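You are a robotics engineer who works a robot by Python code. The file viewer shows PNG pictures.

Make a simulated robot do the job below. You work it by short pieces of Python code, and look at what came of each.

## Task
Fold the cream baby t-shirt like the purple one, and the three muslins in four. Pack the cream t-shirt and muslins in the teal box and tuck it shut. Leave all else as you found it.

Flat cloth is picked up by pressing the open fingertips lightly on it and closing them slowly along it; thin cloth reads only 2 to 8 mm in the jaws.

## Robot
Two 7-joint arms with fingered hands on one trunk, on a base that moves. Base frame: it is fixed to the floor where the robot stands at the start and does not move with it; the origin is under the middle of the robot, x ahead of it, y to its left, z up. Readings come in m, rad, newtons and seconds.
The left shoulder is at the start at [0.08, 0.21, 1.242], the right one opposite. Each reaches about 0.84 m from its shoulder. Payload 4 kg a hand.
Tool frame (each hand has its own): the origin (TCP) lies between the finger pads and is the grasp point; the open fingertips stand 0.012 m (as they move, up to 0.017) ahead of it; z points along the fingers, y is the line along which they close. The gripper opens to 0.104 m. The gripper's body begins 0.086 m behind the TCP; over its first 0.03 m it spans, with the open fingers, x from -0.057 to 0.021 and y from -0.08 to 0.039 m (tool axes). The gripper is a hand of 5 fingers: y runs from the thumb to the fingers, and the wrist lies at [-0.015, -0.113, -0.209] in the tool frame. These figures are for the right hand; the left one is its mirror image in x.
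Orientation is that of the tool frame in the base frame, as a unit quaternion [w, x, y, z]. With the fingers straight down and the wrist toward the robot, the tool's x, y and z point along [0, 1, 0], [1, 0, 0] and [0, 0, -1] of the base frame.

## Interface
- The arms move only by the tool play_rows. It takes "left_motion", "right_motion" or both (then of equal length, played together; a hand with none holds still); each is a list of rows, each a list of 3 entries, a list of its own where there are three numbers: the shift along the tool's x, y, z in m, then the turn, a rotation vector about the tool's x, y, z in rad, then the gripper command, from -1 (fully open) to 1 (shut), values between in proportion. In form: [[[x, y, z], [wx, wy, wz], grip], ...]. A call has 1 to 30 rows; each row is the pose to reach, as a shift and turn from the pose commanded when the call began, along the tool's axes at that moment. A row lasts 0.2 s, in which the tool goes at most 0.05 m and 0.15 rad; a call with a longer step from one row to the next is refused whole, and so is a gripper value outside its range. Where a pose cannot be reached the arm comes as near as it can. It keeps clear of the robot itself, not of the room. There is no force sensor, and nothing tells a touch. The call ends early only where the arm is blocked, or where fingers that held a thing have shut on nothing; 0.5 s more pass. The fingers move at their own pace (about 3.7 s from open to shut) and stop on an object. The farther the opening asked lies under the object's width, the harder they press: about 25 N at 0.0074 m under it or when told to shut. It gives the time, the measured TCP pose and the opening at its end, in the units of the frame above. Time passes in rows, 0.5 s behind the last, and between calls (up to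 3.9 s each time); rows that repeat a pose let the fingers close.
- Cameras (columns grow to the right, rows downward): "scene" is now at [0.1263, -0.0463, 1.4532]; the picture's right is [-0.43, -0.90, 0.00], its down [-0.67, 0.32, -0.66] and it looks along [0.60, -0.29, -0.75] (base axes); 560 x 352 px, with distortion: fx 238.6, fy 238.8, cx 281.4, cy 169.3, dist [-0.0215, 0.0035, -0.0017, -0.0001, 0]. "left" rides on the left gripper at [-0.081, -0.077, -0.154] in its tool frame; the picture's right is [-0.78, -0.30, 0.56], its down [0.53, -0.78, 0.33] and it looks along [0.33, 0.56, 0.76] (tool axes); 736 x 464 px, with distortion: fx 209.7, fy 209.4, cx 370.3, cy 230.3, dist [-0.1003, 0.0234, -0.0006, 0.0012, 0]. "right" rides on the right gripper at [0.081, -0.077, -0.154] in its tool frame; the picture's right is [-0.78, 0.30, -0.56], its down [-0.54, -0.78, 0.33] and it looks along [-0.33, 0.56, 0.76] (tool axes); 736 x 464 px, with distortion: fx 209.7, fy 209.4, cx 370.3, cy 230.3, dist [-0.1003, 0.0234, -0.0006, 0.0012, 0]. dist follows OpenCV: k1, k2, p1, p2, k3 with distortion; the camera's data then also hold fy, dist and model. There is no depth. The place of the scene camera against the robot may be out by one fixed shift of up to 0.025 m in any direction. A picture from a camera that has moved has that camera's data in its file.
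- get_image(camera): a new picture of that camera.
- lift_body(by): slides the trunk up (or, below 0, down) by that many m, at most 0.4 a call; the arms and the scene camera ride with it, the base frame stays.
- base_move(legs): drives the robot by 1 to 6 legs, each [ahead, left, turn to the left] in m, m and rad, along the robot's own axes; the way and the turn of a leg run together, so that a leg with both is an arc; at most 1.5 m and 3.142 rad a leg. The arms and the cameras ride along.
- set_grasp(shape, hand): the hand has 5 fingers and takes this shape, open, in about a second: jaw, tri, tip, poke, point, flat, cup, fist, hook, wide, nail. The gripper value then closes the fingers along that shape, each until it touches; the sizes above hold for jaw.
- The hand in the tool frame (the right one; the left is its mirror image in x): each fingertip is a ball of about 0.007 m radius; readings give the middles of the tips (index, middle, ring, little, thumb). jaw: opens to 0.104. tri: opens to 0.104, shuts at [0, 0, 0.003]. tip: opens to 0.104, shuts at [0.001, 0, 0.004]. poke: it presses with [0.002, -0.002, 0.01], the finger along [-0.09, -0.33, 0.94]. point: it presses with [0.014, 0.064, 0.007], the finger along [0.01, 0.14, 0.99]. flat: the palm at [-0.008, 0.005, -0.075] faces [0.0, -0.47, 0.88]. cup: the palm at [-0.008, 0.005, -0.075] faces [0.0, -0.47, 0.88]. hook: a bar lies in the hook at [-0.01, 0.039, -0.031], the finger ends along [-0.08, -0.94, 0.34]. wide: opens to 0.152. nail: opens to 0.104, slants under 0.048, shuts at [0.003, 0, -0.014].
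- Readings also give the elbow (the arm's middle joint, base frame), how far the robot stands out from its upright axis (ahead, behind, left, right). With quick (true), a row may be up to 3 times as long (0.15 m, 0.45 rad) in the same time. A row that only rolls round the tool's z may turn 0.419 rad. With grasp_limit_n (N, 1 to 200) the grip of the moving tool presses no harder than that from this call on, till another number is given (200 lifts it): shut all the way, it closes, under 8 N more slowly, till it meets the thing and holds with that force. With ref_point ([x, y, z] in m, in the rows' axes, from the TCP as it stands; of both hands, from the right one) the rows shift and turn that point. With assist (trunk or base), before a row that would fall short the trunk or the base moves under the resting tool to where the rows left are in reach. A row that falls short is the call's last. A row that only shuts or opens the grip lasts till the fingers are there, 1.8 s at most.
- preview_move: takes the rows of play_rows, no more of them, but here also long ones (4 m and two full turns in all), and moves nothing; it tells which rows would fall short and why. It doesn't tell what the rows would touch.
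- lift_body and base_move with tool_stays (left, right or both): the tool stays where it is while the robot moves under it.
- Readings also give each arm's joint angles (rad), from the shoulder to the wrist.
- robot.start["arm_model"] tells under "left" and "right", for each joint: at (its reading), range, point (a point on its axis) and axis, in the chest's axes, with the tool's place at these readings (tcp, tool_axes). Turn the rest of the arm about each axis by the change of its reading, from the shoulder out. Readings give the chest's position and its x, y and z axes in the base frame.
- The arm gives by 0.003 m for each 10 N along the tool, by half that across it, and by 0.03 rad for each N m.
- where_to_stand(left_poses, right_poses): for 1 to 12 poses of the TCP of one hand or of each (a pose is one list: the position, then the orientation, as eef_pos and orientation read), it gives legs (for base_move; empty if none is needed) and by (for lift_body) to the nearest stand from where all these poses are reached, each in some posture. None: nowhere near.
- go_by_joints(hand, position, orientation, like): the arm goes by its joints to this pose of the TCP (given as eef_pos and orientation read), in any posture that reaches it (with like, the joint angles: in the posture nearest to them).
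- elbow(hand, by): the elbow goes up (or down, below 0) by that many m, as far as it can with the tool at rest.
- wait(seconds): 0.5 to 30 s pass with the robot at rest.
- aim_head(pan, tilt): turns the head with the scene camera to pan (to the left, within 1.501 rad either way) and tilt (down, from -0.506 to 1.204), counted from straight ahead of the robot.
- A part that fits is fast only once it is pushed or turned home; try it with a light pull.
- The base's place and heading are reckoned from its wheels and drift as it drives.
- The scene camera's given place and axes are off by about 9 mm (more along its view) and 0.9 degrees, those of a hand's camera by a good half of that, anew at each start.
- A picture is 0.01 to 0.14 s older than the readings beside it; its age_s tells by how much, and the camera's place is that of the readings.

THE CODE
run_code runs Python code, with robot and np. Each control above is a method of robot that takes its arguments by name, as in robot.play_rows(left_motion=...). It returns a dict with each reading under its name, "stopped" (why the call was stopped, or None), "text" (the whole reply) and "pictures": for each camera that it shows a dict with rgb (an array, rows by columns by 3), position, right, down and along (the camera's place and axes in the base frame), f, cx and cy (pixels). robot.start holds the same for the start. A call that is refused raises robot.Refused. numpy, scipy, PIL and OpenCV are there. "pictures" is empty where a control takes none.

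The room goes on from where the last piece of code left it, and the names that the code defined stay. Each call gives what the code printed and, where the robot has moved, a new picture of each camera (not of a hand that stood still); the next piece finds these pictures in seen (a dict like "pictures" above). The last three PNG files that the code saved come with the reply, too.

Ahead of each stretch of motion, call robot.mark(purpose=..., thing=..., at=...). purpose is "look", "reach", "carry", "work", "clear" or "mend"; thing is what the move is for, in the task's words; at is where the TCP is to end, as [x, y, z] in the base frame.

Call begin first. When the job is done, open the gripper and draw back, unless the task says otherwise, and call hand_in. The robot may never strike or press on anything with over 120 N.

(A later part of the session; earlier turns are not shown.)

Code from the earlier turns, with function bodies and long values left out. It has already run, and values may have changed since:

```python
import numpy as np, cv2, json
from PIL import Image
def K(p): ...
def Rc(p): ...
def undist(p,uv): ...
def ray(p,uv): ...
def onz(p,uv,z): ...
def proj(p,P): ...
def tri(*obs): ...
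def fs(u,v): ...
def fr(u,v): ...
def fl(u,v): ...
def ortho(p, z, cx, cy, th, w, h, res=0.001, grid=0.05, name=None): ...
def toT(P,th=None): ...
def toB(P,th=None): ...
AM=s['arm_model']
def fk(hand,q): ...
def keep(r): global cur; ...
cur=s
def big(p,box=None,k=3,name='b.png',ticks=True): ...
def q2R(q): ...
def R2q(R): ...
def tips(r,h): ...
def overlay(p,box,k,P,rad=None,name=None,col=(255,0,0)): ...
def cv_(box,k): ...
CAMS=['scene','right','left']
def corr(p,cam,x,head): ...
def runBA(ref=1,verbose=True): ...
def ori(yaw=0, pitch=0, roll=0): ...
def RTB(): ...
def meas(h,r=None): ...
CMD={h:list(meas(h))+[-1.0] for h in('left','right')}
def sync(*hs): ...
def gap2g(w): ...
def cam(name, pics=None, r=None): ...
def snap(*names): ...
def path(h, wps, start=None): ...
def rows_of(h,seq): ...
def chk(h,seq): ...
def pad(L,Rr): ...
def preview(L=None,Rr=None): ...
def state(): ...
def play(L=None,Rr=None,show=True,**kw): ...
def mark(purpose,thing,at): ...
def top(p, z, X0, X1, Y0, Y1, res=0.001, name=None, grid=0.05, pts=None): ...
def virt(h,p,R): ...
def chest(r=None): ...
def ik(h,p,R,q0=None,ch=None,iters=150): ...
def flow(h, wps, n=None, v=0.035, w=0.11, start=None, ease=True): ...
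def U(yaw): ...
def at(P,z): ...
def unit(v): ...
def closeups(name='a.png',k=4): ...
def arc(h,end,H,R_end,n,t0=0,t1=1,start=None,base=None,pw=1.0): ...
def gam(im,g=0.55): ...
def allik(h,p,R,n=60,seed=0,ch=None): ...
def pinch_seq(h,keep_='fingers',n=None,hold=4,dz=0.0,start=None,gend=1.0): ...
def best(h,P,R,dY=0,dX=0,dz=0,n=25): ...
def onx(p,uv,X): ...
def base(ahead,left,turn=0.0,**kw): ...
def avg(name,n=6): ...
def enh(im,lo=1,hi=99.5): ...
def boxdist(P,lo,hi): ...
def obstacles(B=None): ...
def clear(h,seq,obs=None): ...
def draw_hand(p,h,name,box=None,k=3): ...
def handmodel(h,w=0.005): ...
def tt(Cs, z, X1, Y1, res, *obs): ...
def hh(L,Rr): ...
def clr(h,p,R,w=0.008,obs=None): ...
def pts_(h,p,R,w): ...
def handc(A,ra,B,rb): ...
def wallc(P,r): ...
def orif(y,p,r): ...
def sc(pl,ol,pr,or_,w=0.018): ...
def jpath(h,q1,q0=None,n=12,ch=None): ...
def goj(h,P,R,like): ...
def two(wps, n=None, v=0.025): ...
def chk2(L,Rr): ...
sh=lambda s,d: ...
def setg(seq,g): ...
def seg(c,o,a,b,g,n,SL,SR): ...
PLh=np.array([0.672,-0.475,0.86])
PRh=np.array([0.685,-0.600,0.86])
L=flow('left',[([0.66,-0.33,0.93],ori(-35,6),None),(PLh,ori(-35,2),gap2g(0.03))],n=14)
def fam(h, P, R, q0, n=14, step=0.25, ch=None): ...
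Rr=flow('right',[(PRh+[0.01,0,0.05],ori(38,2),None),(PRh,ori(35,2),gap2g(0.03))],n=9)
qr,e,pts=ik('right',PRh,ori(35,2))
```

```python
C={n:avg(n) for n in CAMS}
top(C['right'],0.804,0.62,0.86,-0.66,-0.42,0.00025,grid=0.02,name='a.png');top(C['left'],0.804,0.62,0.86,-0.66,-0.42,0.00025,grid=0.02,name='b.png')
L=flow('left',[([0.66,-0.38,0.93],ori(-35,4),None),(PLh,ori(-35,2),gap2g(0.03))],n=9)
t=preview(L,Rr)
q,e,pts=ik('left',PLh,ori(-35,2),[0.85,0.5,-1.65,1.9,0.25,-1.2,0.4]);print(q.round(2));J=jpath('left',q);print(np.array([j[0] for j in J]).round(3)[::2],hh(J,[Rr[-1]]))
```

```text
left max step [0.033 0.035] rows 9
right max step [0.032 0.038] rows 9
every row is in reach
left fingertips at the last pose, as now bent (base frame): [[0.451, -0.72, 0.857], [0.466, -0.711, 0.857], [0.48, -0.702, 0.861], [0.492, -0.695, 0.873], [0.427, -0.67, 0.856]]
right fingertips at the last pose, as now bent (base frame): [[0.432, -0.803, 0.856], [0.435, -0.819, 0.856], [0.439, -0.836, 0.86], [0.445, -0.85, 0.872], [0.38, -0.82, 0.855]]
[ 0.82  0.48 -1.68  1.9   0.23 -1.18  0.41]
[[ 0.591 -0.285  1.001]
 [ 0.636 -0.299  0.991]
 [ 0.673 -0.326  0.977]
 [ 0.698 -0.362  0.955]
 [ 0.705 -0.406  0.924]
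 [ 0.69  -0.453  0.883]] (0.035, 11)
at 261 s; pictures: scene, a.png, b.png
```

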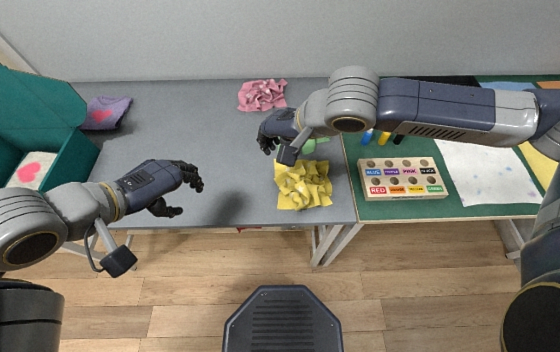

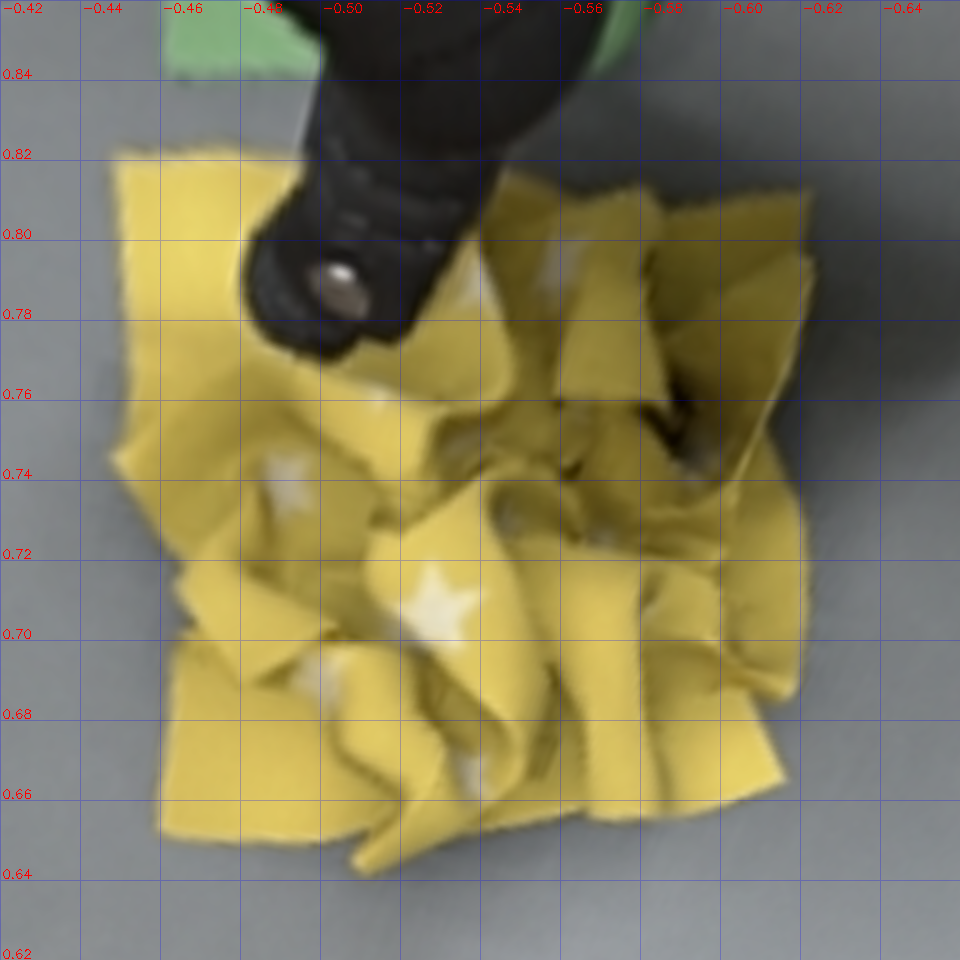

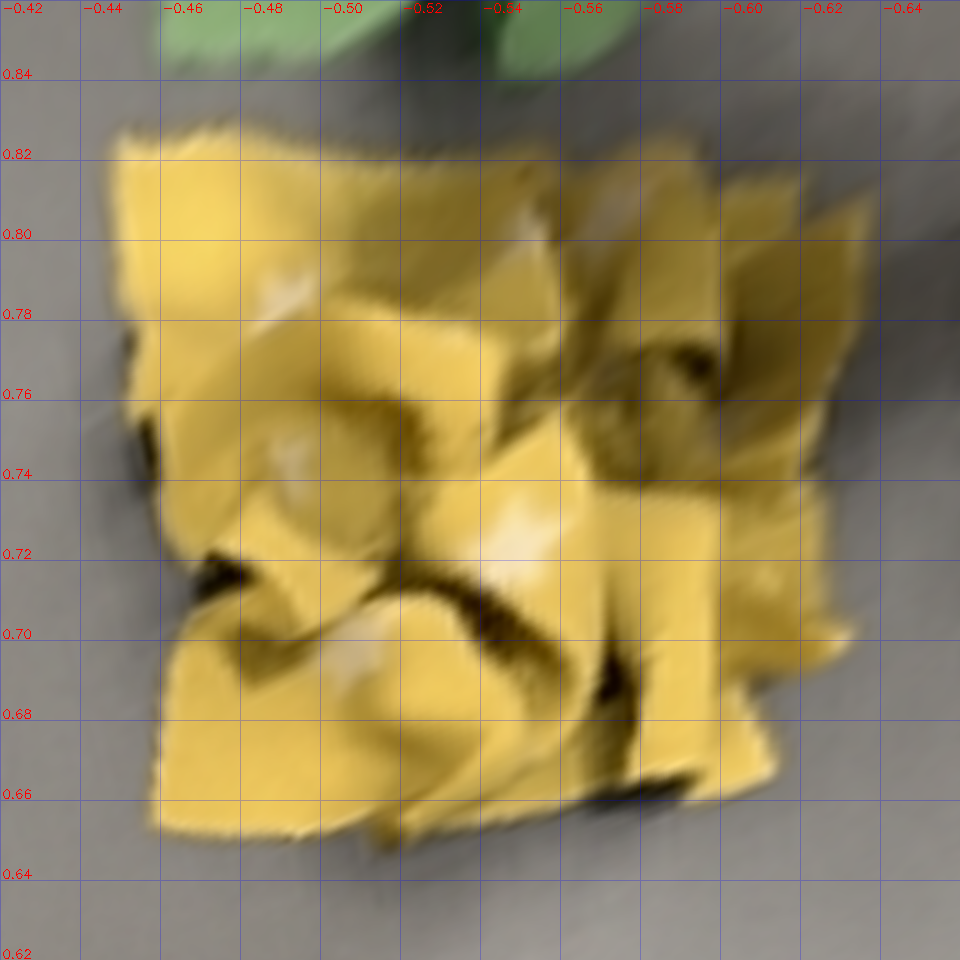

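```python
def cpose(corner,yaw,w,out,z=0.8108,scoop='thumb'):
    # TCP for a pinch on a corner: the scooping tip stands 'out' outside the corner
    hw=w/2+0.0075;u=U(yaw)*(1 if scoop=='thumb' else -1);return at(at(corner,0)+u*(hw-out),z)
yl,yr=-40,48;wl,wr=0.028,0.027
PL=cpose((0.652,-0.459),yl,wl,0.006);PR=cpose((0.665,-0.6155),yr,wr,0.008)
L=flow('left',[([0.655,-0.39,0.93],ori(-37,5),None),(PL+[0,0,0.035],ori(yl,5),gap2g(wl)),(PL,None,None)],n=12)
Rr=flow('right',[(PR+[0.005,0.01,0.09],ori(49,3),None),(PR+[0,0,0.035],ori(yr,5),gap2g(wr)),(PR,None,None)],n=12)
t=preview(L,Rr);print(hh(L,Rr))
if 'every row is in reach' in t and hh(L,Rr)[0]>0.005:
    mark('reach','yellow muslin, near corners',PL);play(L,Rr);C=closeups('a.png');print(toT(tips(cur,'left'))[[0,1,4]],toT(tips(cur,'right'))[[0,1,4]])
```

```text
left max step [0.032 0.026] rows 12
right max step [0.025 0.016] rows 12
every row is in reach
left fingertips at the last pose, as now bent (base frame): [[0.444, -0.712, 0.809], [0.459, -0.704, 0.809], [0.474, -0.697, 0.813], [0.487, -0.691, 0.825], [0.424, -0.661, 0.805]]
right fingertips at the last pose, as now bent (base frame): [[0.416, -0.798, 0.808], [0.423, -0.814, 0.808], [0.43, -0.829, 0.812], [0.438, -0.842, 0.825], [0.37, -0.827, 0.805]]
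(0.044, 11)
left T [ 0.664  -0.4702  0.8128] err mm [ 0.2 -1.3  2. ] rot [-0.005 -0.002  0.003] gap 0.0264 q [0.925, 0.696, -2.014, 1.822, 0.22, -0.848, 0.618] elb [ 0.46 -0.09  1.02]
right T [ 0.6736 -0.606   0.8131] err mm [-0.1 -0.2  2.3] rot [ 0.001 -0.002  0.001] gap 0.0282 q [1.204, 1.094, -2.178, 1.819, 0.813, -0.452, 0.127] elb [ 0.43 -0.94  1.12]
t 264.1 chest [ 0.2738 -0.4727  1.242 ]
[[ 0.6763 -0.4891  0.8111]
 [ 0.6872 -0.4752  0.8108]
 [ 0.6519 -0.4597  0.8097]] [[ 0.6834 -0.586   0.811 ]
 [ 0.695  -0.5984  0.8111]
 [ 0.6608 -0.6198  0.81  ]]
at 264 s; pictures: scene, right, left, a.png
```

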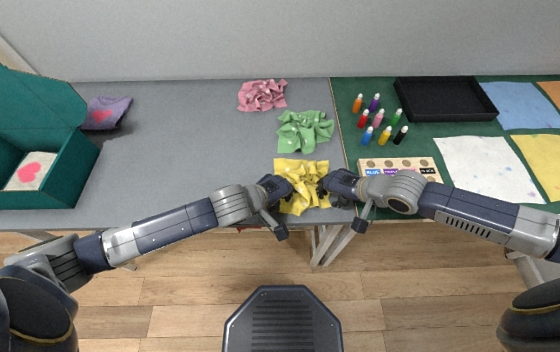

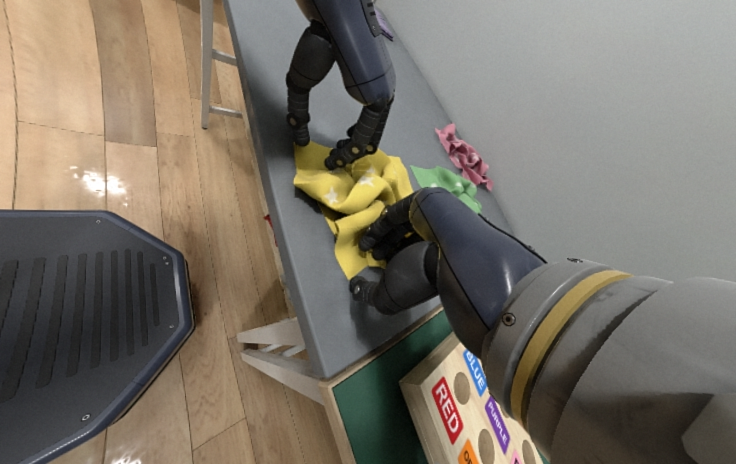

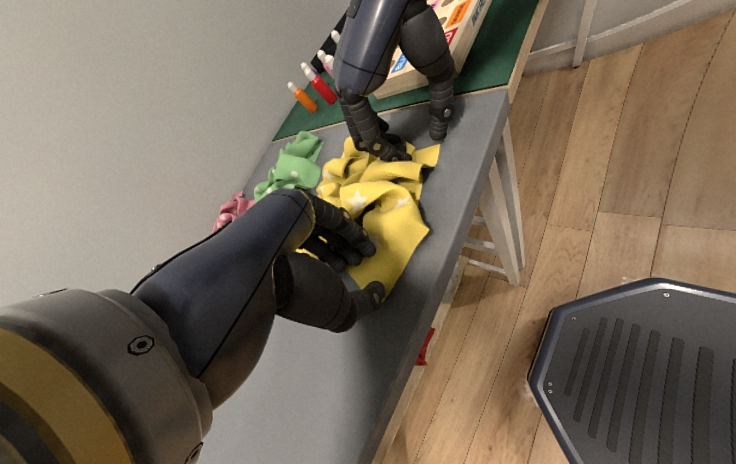

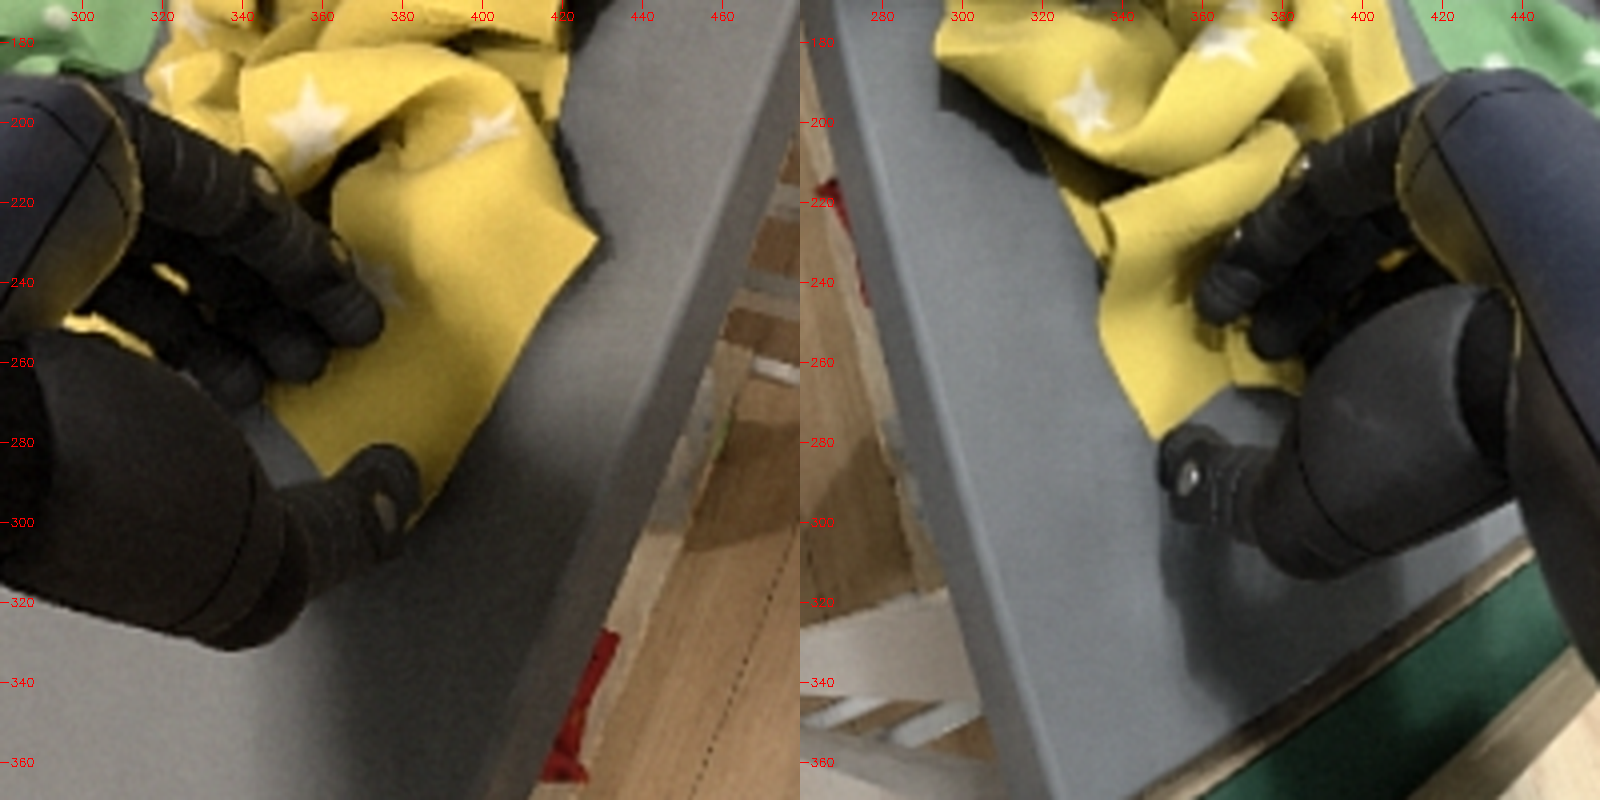

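```python
mark('work','pinch the yellow muslin',PL)
L=pinch_seq('left','fingers',n=5,dz=0.0003);Rr=pinch_seq('right','fingers',n=5,dz=0.0003)
play(L,Rr,grasp_limit_n=8);C=closeups('a.png');print(toT(tips(cur,'left'))[[0,1,4]],toT(tips(cur,'right'))[[0,1,4]])
a=big(C['right'],(260,80,420,220),6,None);b=big(C['left'],(330,70,490,210),6,None);Image.fromarray(np.hstack([a,b])).save('b.png')
```

```text
left T [ 0.6738 -0.478   0.8132] err mm [ 0.  -0.7  2.1] rot [-0.003 -0.004  0.003] gap 0.0 q [0.862, 0.691, -1.953, 1.787, 0.243, -0.855, 0.606] elb [ 0.47 -0.1   1.01]
right T [ 0.6818 -0.5969  0.8134] err mm [-0.2 -0.3  2.3] rot [ 0.001 -0.002  0.001] gap 0.0 q [1.164, 1.073, -2.145, 1.799, 0.808, -0.476, 0.14] elb [ 0.44 -0.94  1.11]
t 266.7 chest [ 0.274  -0.4726  1.2418]
[[ 0.6755 -0.4866  0.8085]
 [ 0.683  -0.4719  0.8095]
 [ 0.6711 -0.4757  0.8083]] [[ 0.6807 -0.588   0.8097]
 [ 0.6922 -0.601   0.81  ]
 [ 0.6793 -0.6     0.808 ]]
at 267 s; pictures: scene, right, left, a.png, b.png
```

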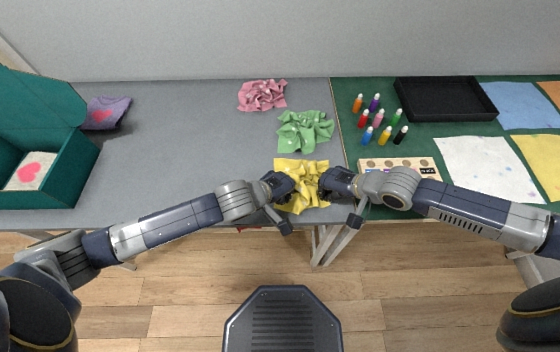

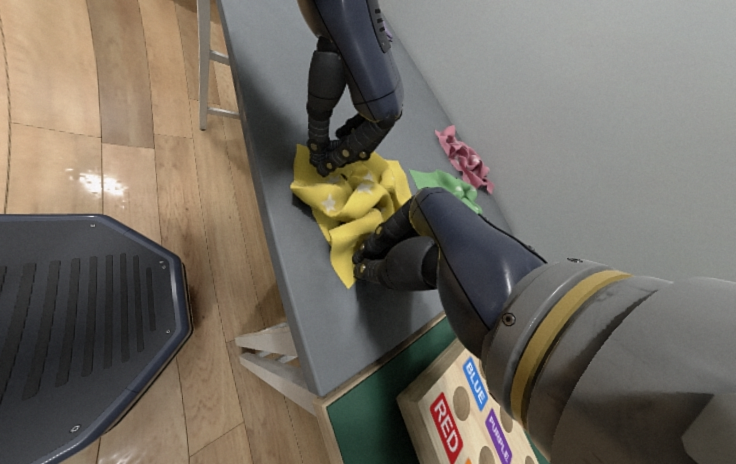

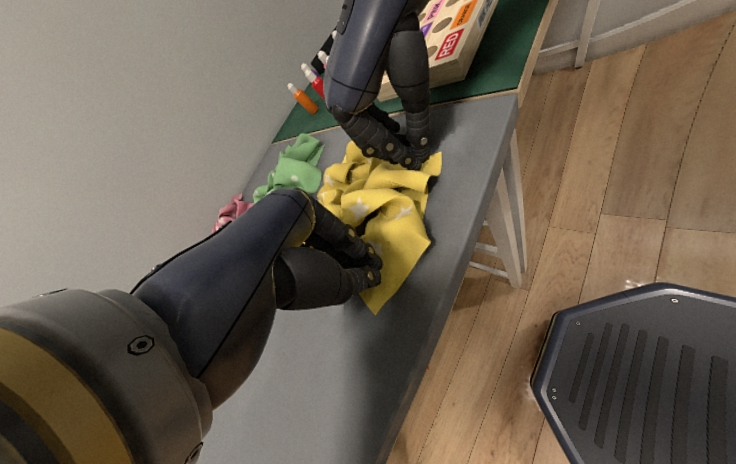

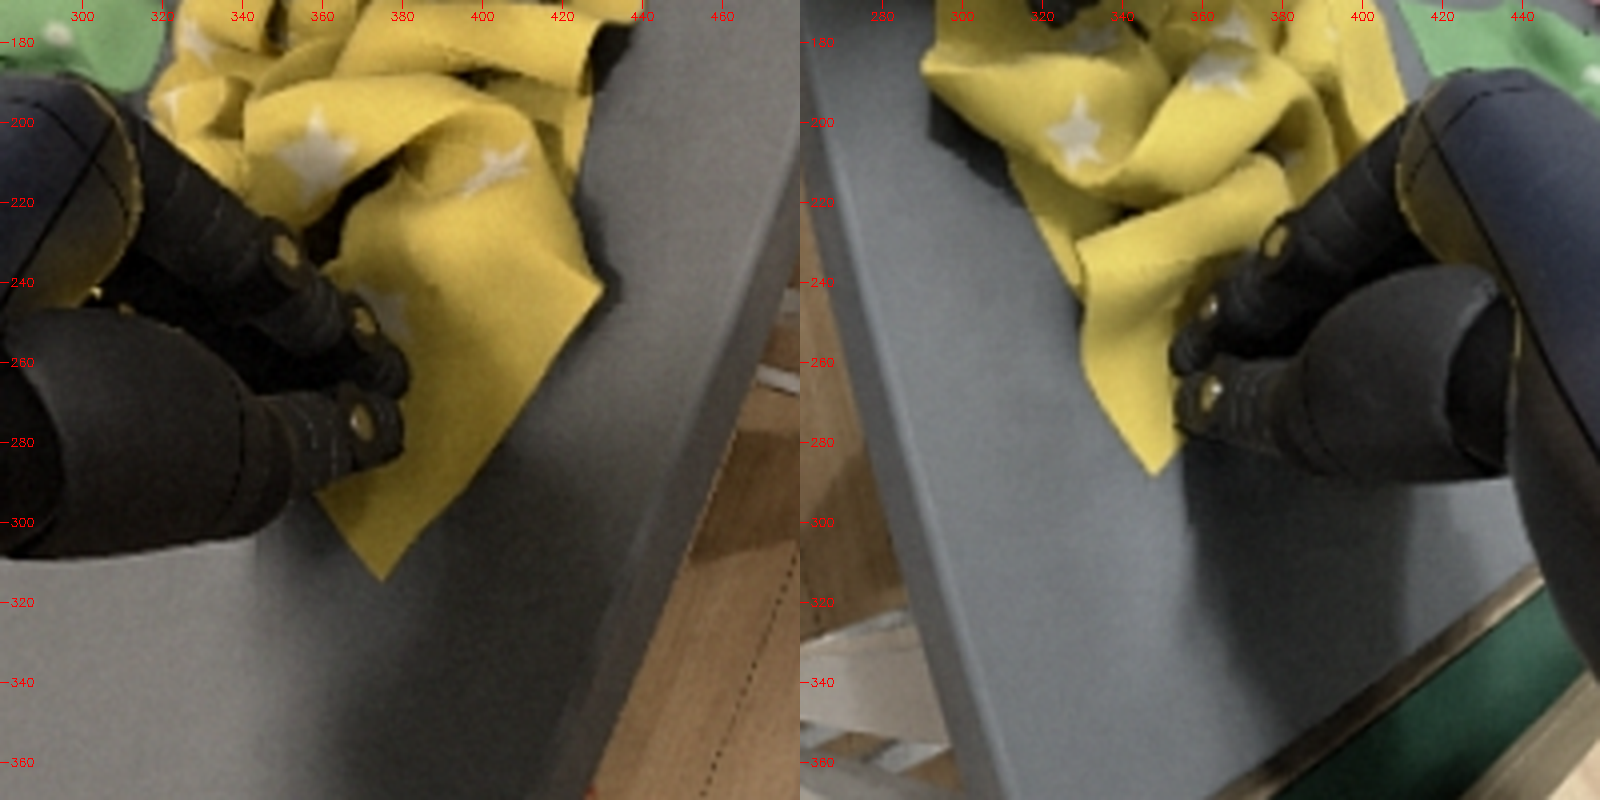

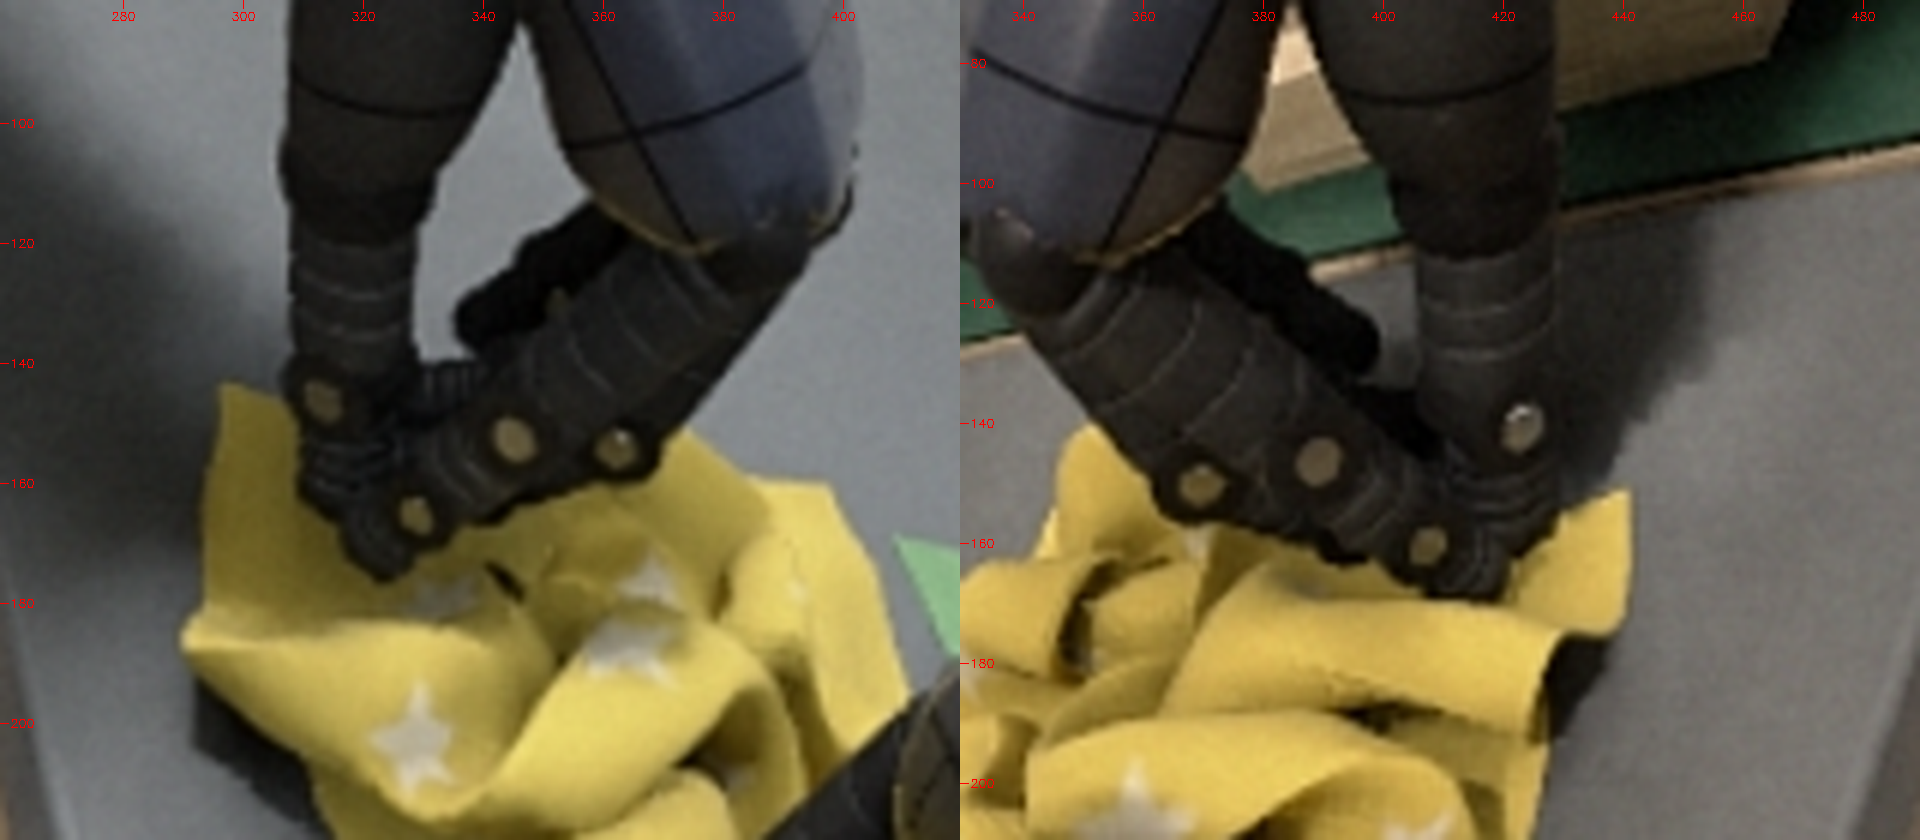

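```python
yl=-42;wl=0.048
PL=cpose((0.652,-0.459),yl,wl,-0.011,z=0.8128)
p=CMD['left'][0]
L=path('left',[(p+[0,0,0.014],None,gap2g(0.012),2),(PL+[0,0,0.02],ori(yl,2),gap2g(wl),6),(PL,None,None,3)])
mark('mend','yellow muslin, near left corner (missed pinch)',PL)
print(hh(L,None));play(L,None);C=snap('left','right');print(toT(tips(cur,'left'))[[0,1,4]])
a=big(C['left'],(290,180,450,340),6,None);b=big(C['right'],(260,80,420,240),6,None);Image.fromarray(np.hstack([a,b])).save('a.png')
```

```text
(0.02, 10)
left T [ 0.6836 -0.4874  0.8134] err mm [0.1 0.  0.6] rot [ 0.    -0.002  0.002] gap 0.0456 q [0.726, 0.726, -1.841, 1.73, 0.36, -0.904, 0.55] elb [ 0.49 -0.11  1.02]
right T [ 0.6826 -0.5968  0.8128] err mm [ 0.6 -0.2  1.7] rot [ 0.001 -0.002  0.001] gap 0.0 q [1.164, 1.072, -2.145, 1.798, 0.806, -0.478, 0.14] elb [ 0.44 -0.94  1.11]
t 269.4 chest [ 0.2748 -0.4727  1.2417]
[[ 0.7025 -0.5123  0.8103]
 [ 0.7139 -0.5005  0.8106]
 [ 0.6615 -0.4652  0.8093]]
at 270 s; pictures: scene, left, a.png
```

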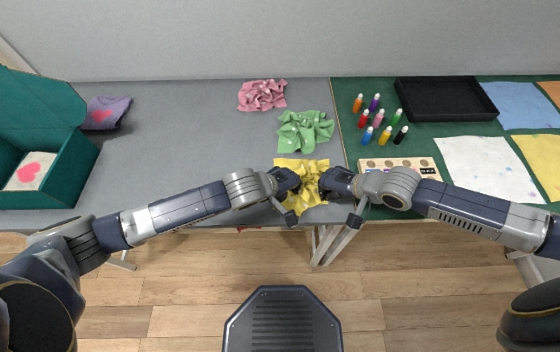

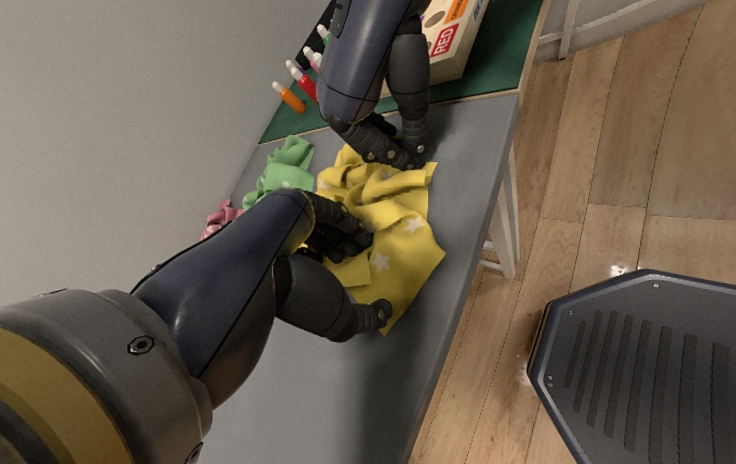

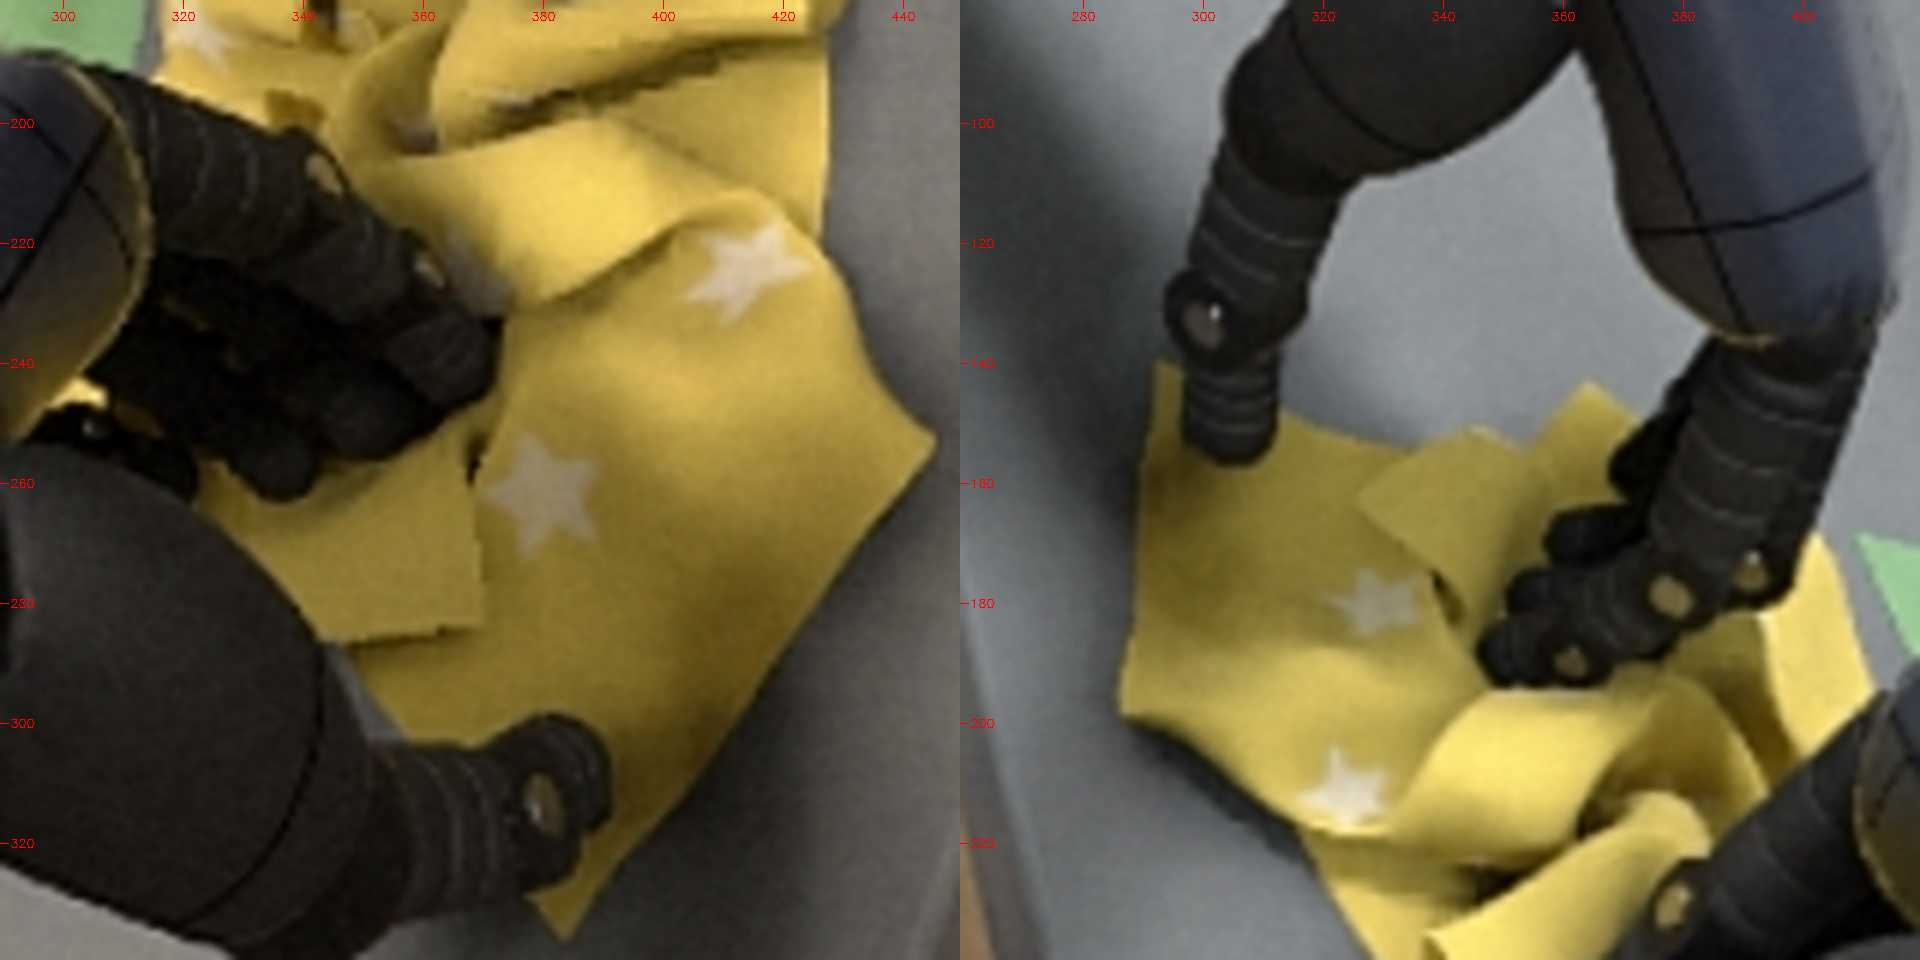

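```python
p,R,g=CMD['left'];u=U(yl)
L=path('left',[(p+u*0.011+[0,0,-0.0003],None,gap2g(0.026),6)])
play(L,None);C=snap('left','right');print(toT(tips(cur,'left'))[[0,1,4]])
a=big(C['left'],(290,180,450,340),6,None);b=big(C['right'],(260,80,420,240),6,None);Image.fromarray(np.hstack([a,b])).save('a.png')
```

```text
left T [ 0.6917 -0.4938  0.8127] err mm [-0.1  1.   0.2] rot [ 0.    -0.002  0.002] gap 0.022 q [0.677, 0.73, -1.801, 1.695, 0.374, -0.901, 0.545] elb [ 0.5  -0.12  1.02]
right T [ 0.6827 -0.5967  0.8127] err mm [ 0.7 -0.2  1.6] rot [ 0.001 -0.002  0.001] gap 0.0 q [1.164, 1.072, -2.145, 1.798, 0.806, -0.478, 0.14] elb [ 0.44 -0.94  1.11]
t 272.1 chest [ 0.2748 -0.4727  1.2417]
[[ 0.6996 -0.5084  0.8105]
 [ 0.7129 -0.498   0.8105]
 [ 0.6801 -0.4826  0.8098]]
at 272 s; pictures: scene, left, a.png
```

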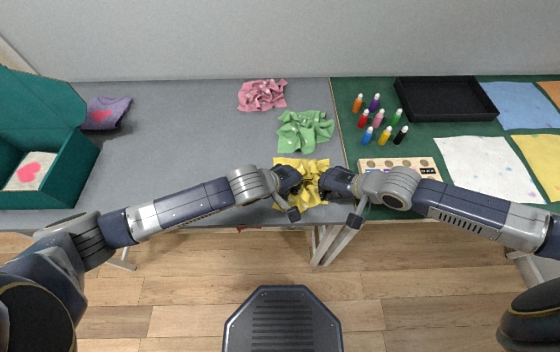

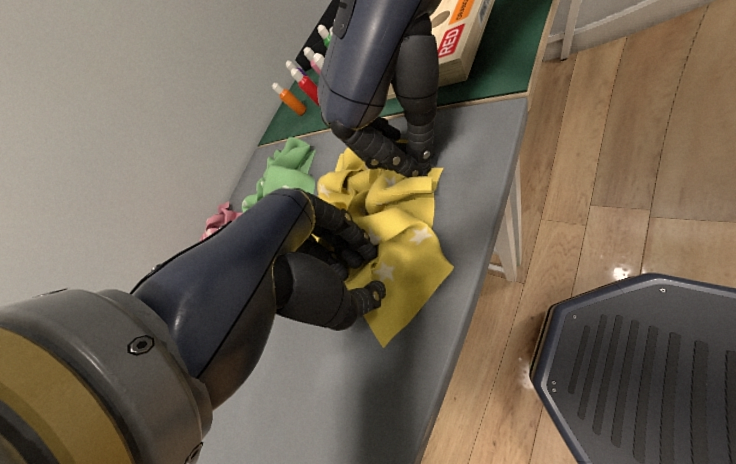

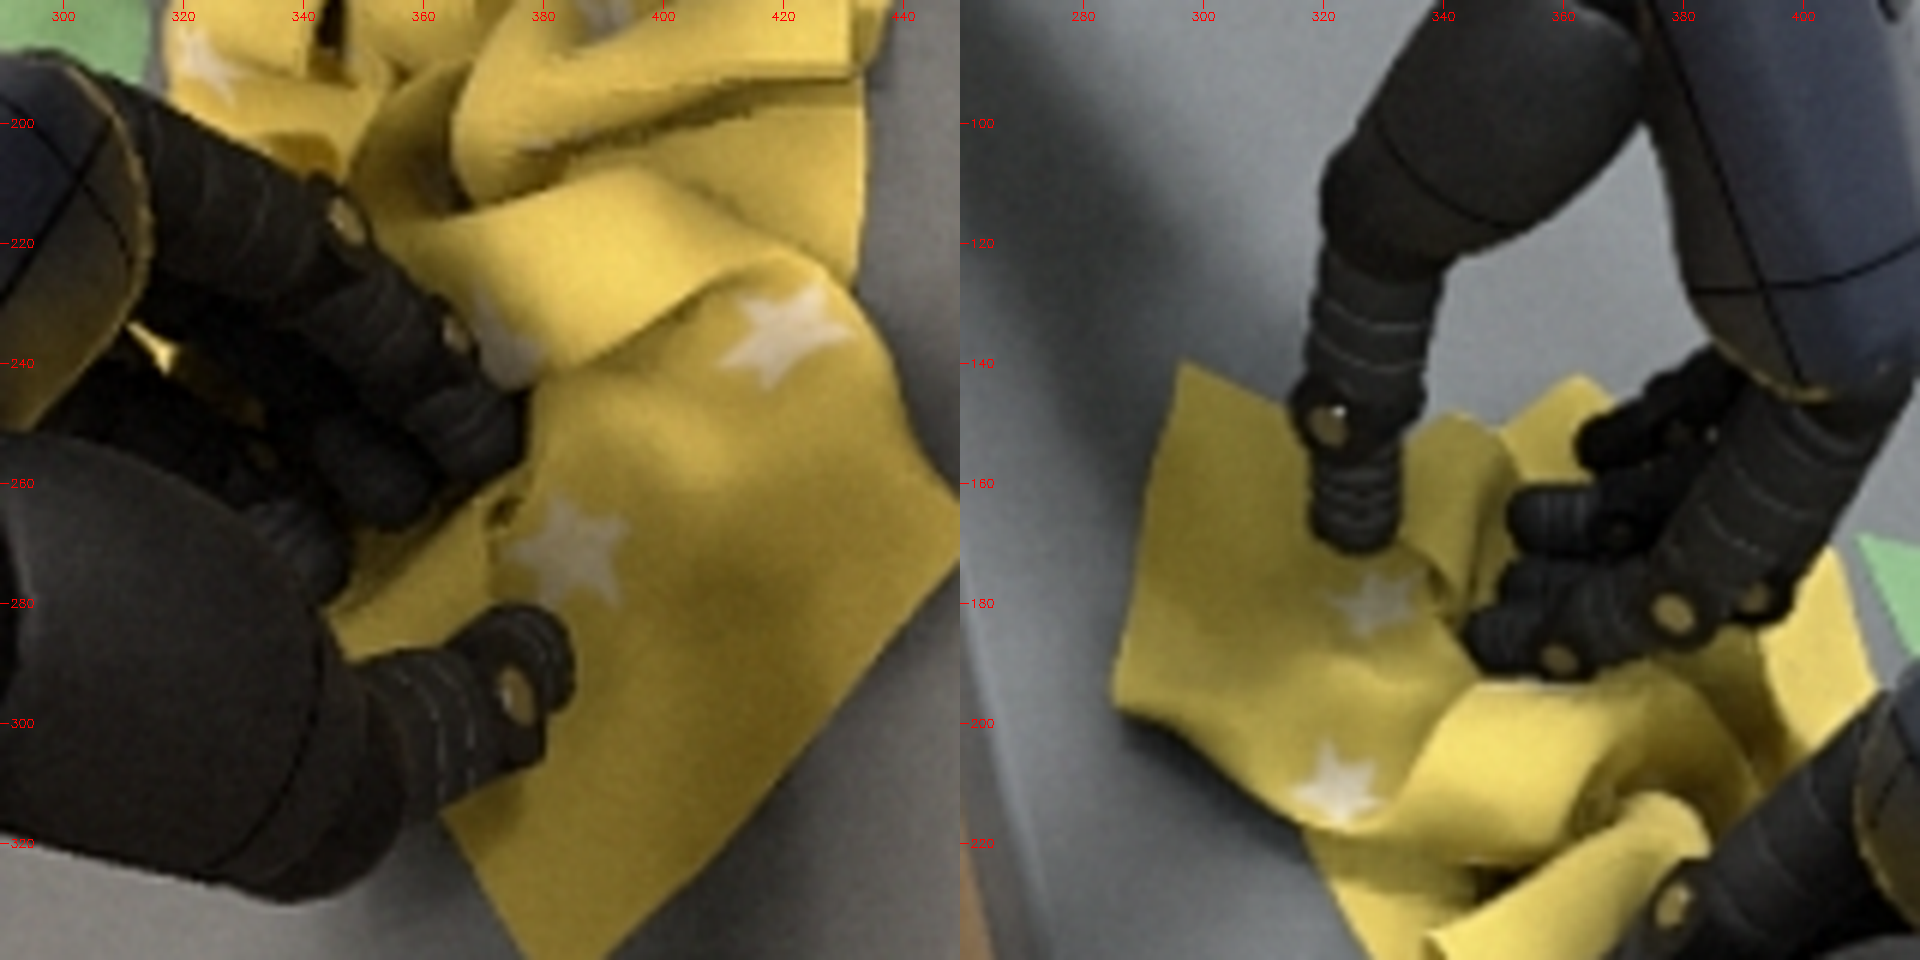

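```python
p,R,g=CMD['left']
L=path('left',[(at(p,0.8112),ori(yl,7),None,2),(at(p+u*0.011,0.8105),None,gap2g(0.010),8),(at(p+u*0.012,0.8105),None,1.0,4)])
play(L,None);C=snap('left','right');print(toT(tips(cur,'left'))[[0,1,4]])
a=big(C['left'],(290,180,450,340),6,None);b=big(C['right'],(260,80,420,240),6,None);Image.fromarray(np.hstack([a,b])).save('a.png')
```

```text
left T [ 0.7006 -0.5013  0.8114] err mm [-0.1  1.5  0.9] rot [-0.    -0.003  0.003] gap 0.013 q [0.717, 0.696, -1.833, 1.677, 0.29, -0.794, 0.564] elb [ 0.49 -0.12  1.01]
right T [ 0.6827 -0.5966  0.8127] err mm [ 0.6 -0.   1.6] rot [ 0.001 -0.002  0.001] gap 0.0 q [1.164, 1.072, -2.145, 1.798, 0.806, -0.476, 0.14] elb [ 0.44 -0.94  1.11]
t 275.4 chest [ 0.2744 -0.4726  1.2417]
[[ 0.7044 -0.5126  0.8096]
 [ 0.717  -0.502   0.8109]
 [ 0.6943 -0.4977  0.81  ]]
at 275 s; pictures: scene, left, a.png
```

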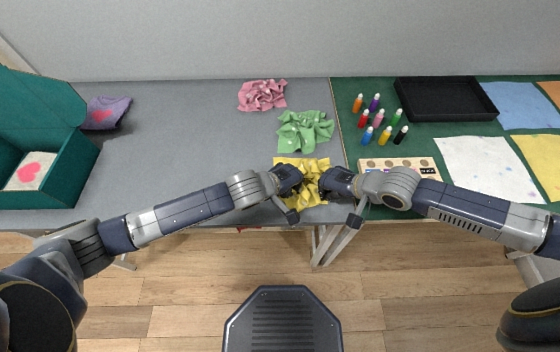

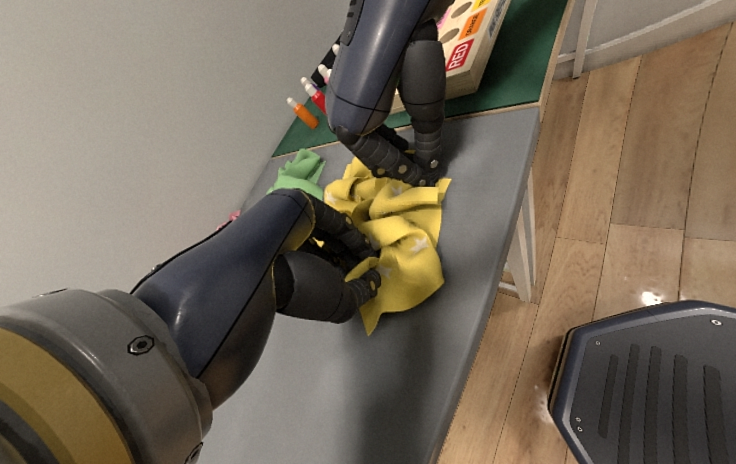

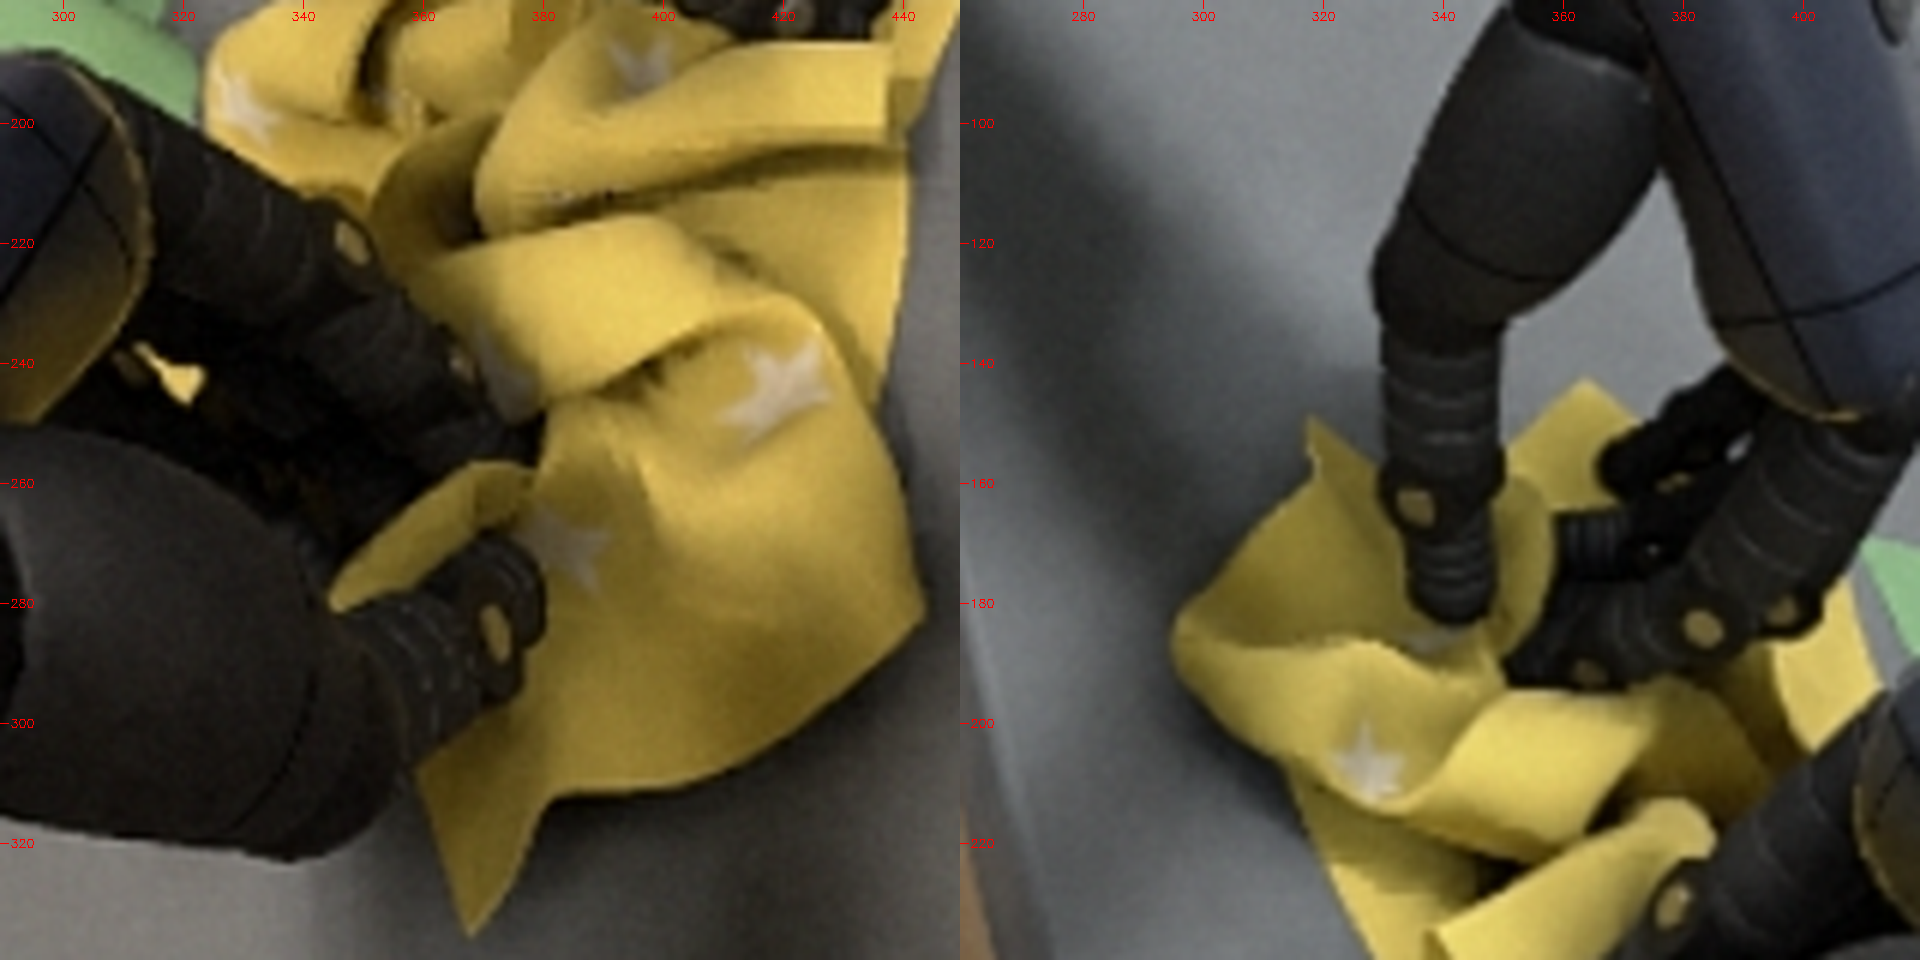

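```python
p=CMD['right'][0]
L=flow('left',[([0.690,-0.47,0.83],ori(-38,6),None),([0.668,-0.405,0.832],ori(-30,5),None)],n=9)
Rr=flow('right',[([0.655,-0.602,p[2]],None,None)],n=9)
mark('mend','yellow muslin, draw the near edge straight',L[-1][0])
play(L,Rr);C=snap();print(toT(tips(cur,'right'))[[0,1,4]])
a=big(C['left'],(290,60,530,340),4,None);b=big(C['right'],(220,60,460,340),4,None);Image.fromarray(np.hstack([a,b])).save('a.png');top(C['scene'],0.805,0.58,0.90,-0.68,-0.30,0.0004,name='b.png');
```

```text
left T [ 0.6688 -0.4033  0.8318] err mm [ 0.8  1.7 -0.2] rot [-0.     0.002  0.003] gap 0.0059 q [1.194, 0.745, -2.108, 1.957, 0.194, -0.904, 0.667] elb [ 0.42 -0.06  1.03]
right T [ 0.6556 -0.6015  0.8127] err mm [0.6 0.5 1.6] rot [ 0.001 -0.002 -0.   ] gap 0.0 q [1.271, 1.056, -2.211, 1.873, 0.735, -0.482, 0.145] elb [ 0.41 -0.94  1.1 ]
t 277.6 chest [ 0.2745 -0.4722  1.2416]
[[ 0.6535 -0.5925  0.8075]
 [ 0.662  -0.6109  0.8097]
 [ 0.655  -0.6025  0.8091]]
at 278 s; pictures: scene, right, left, a.png, b.png
```

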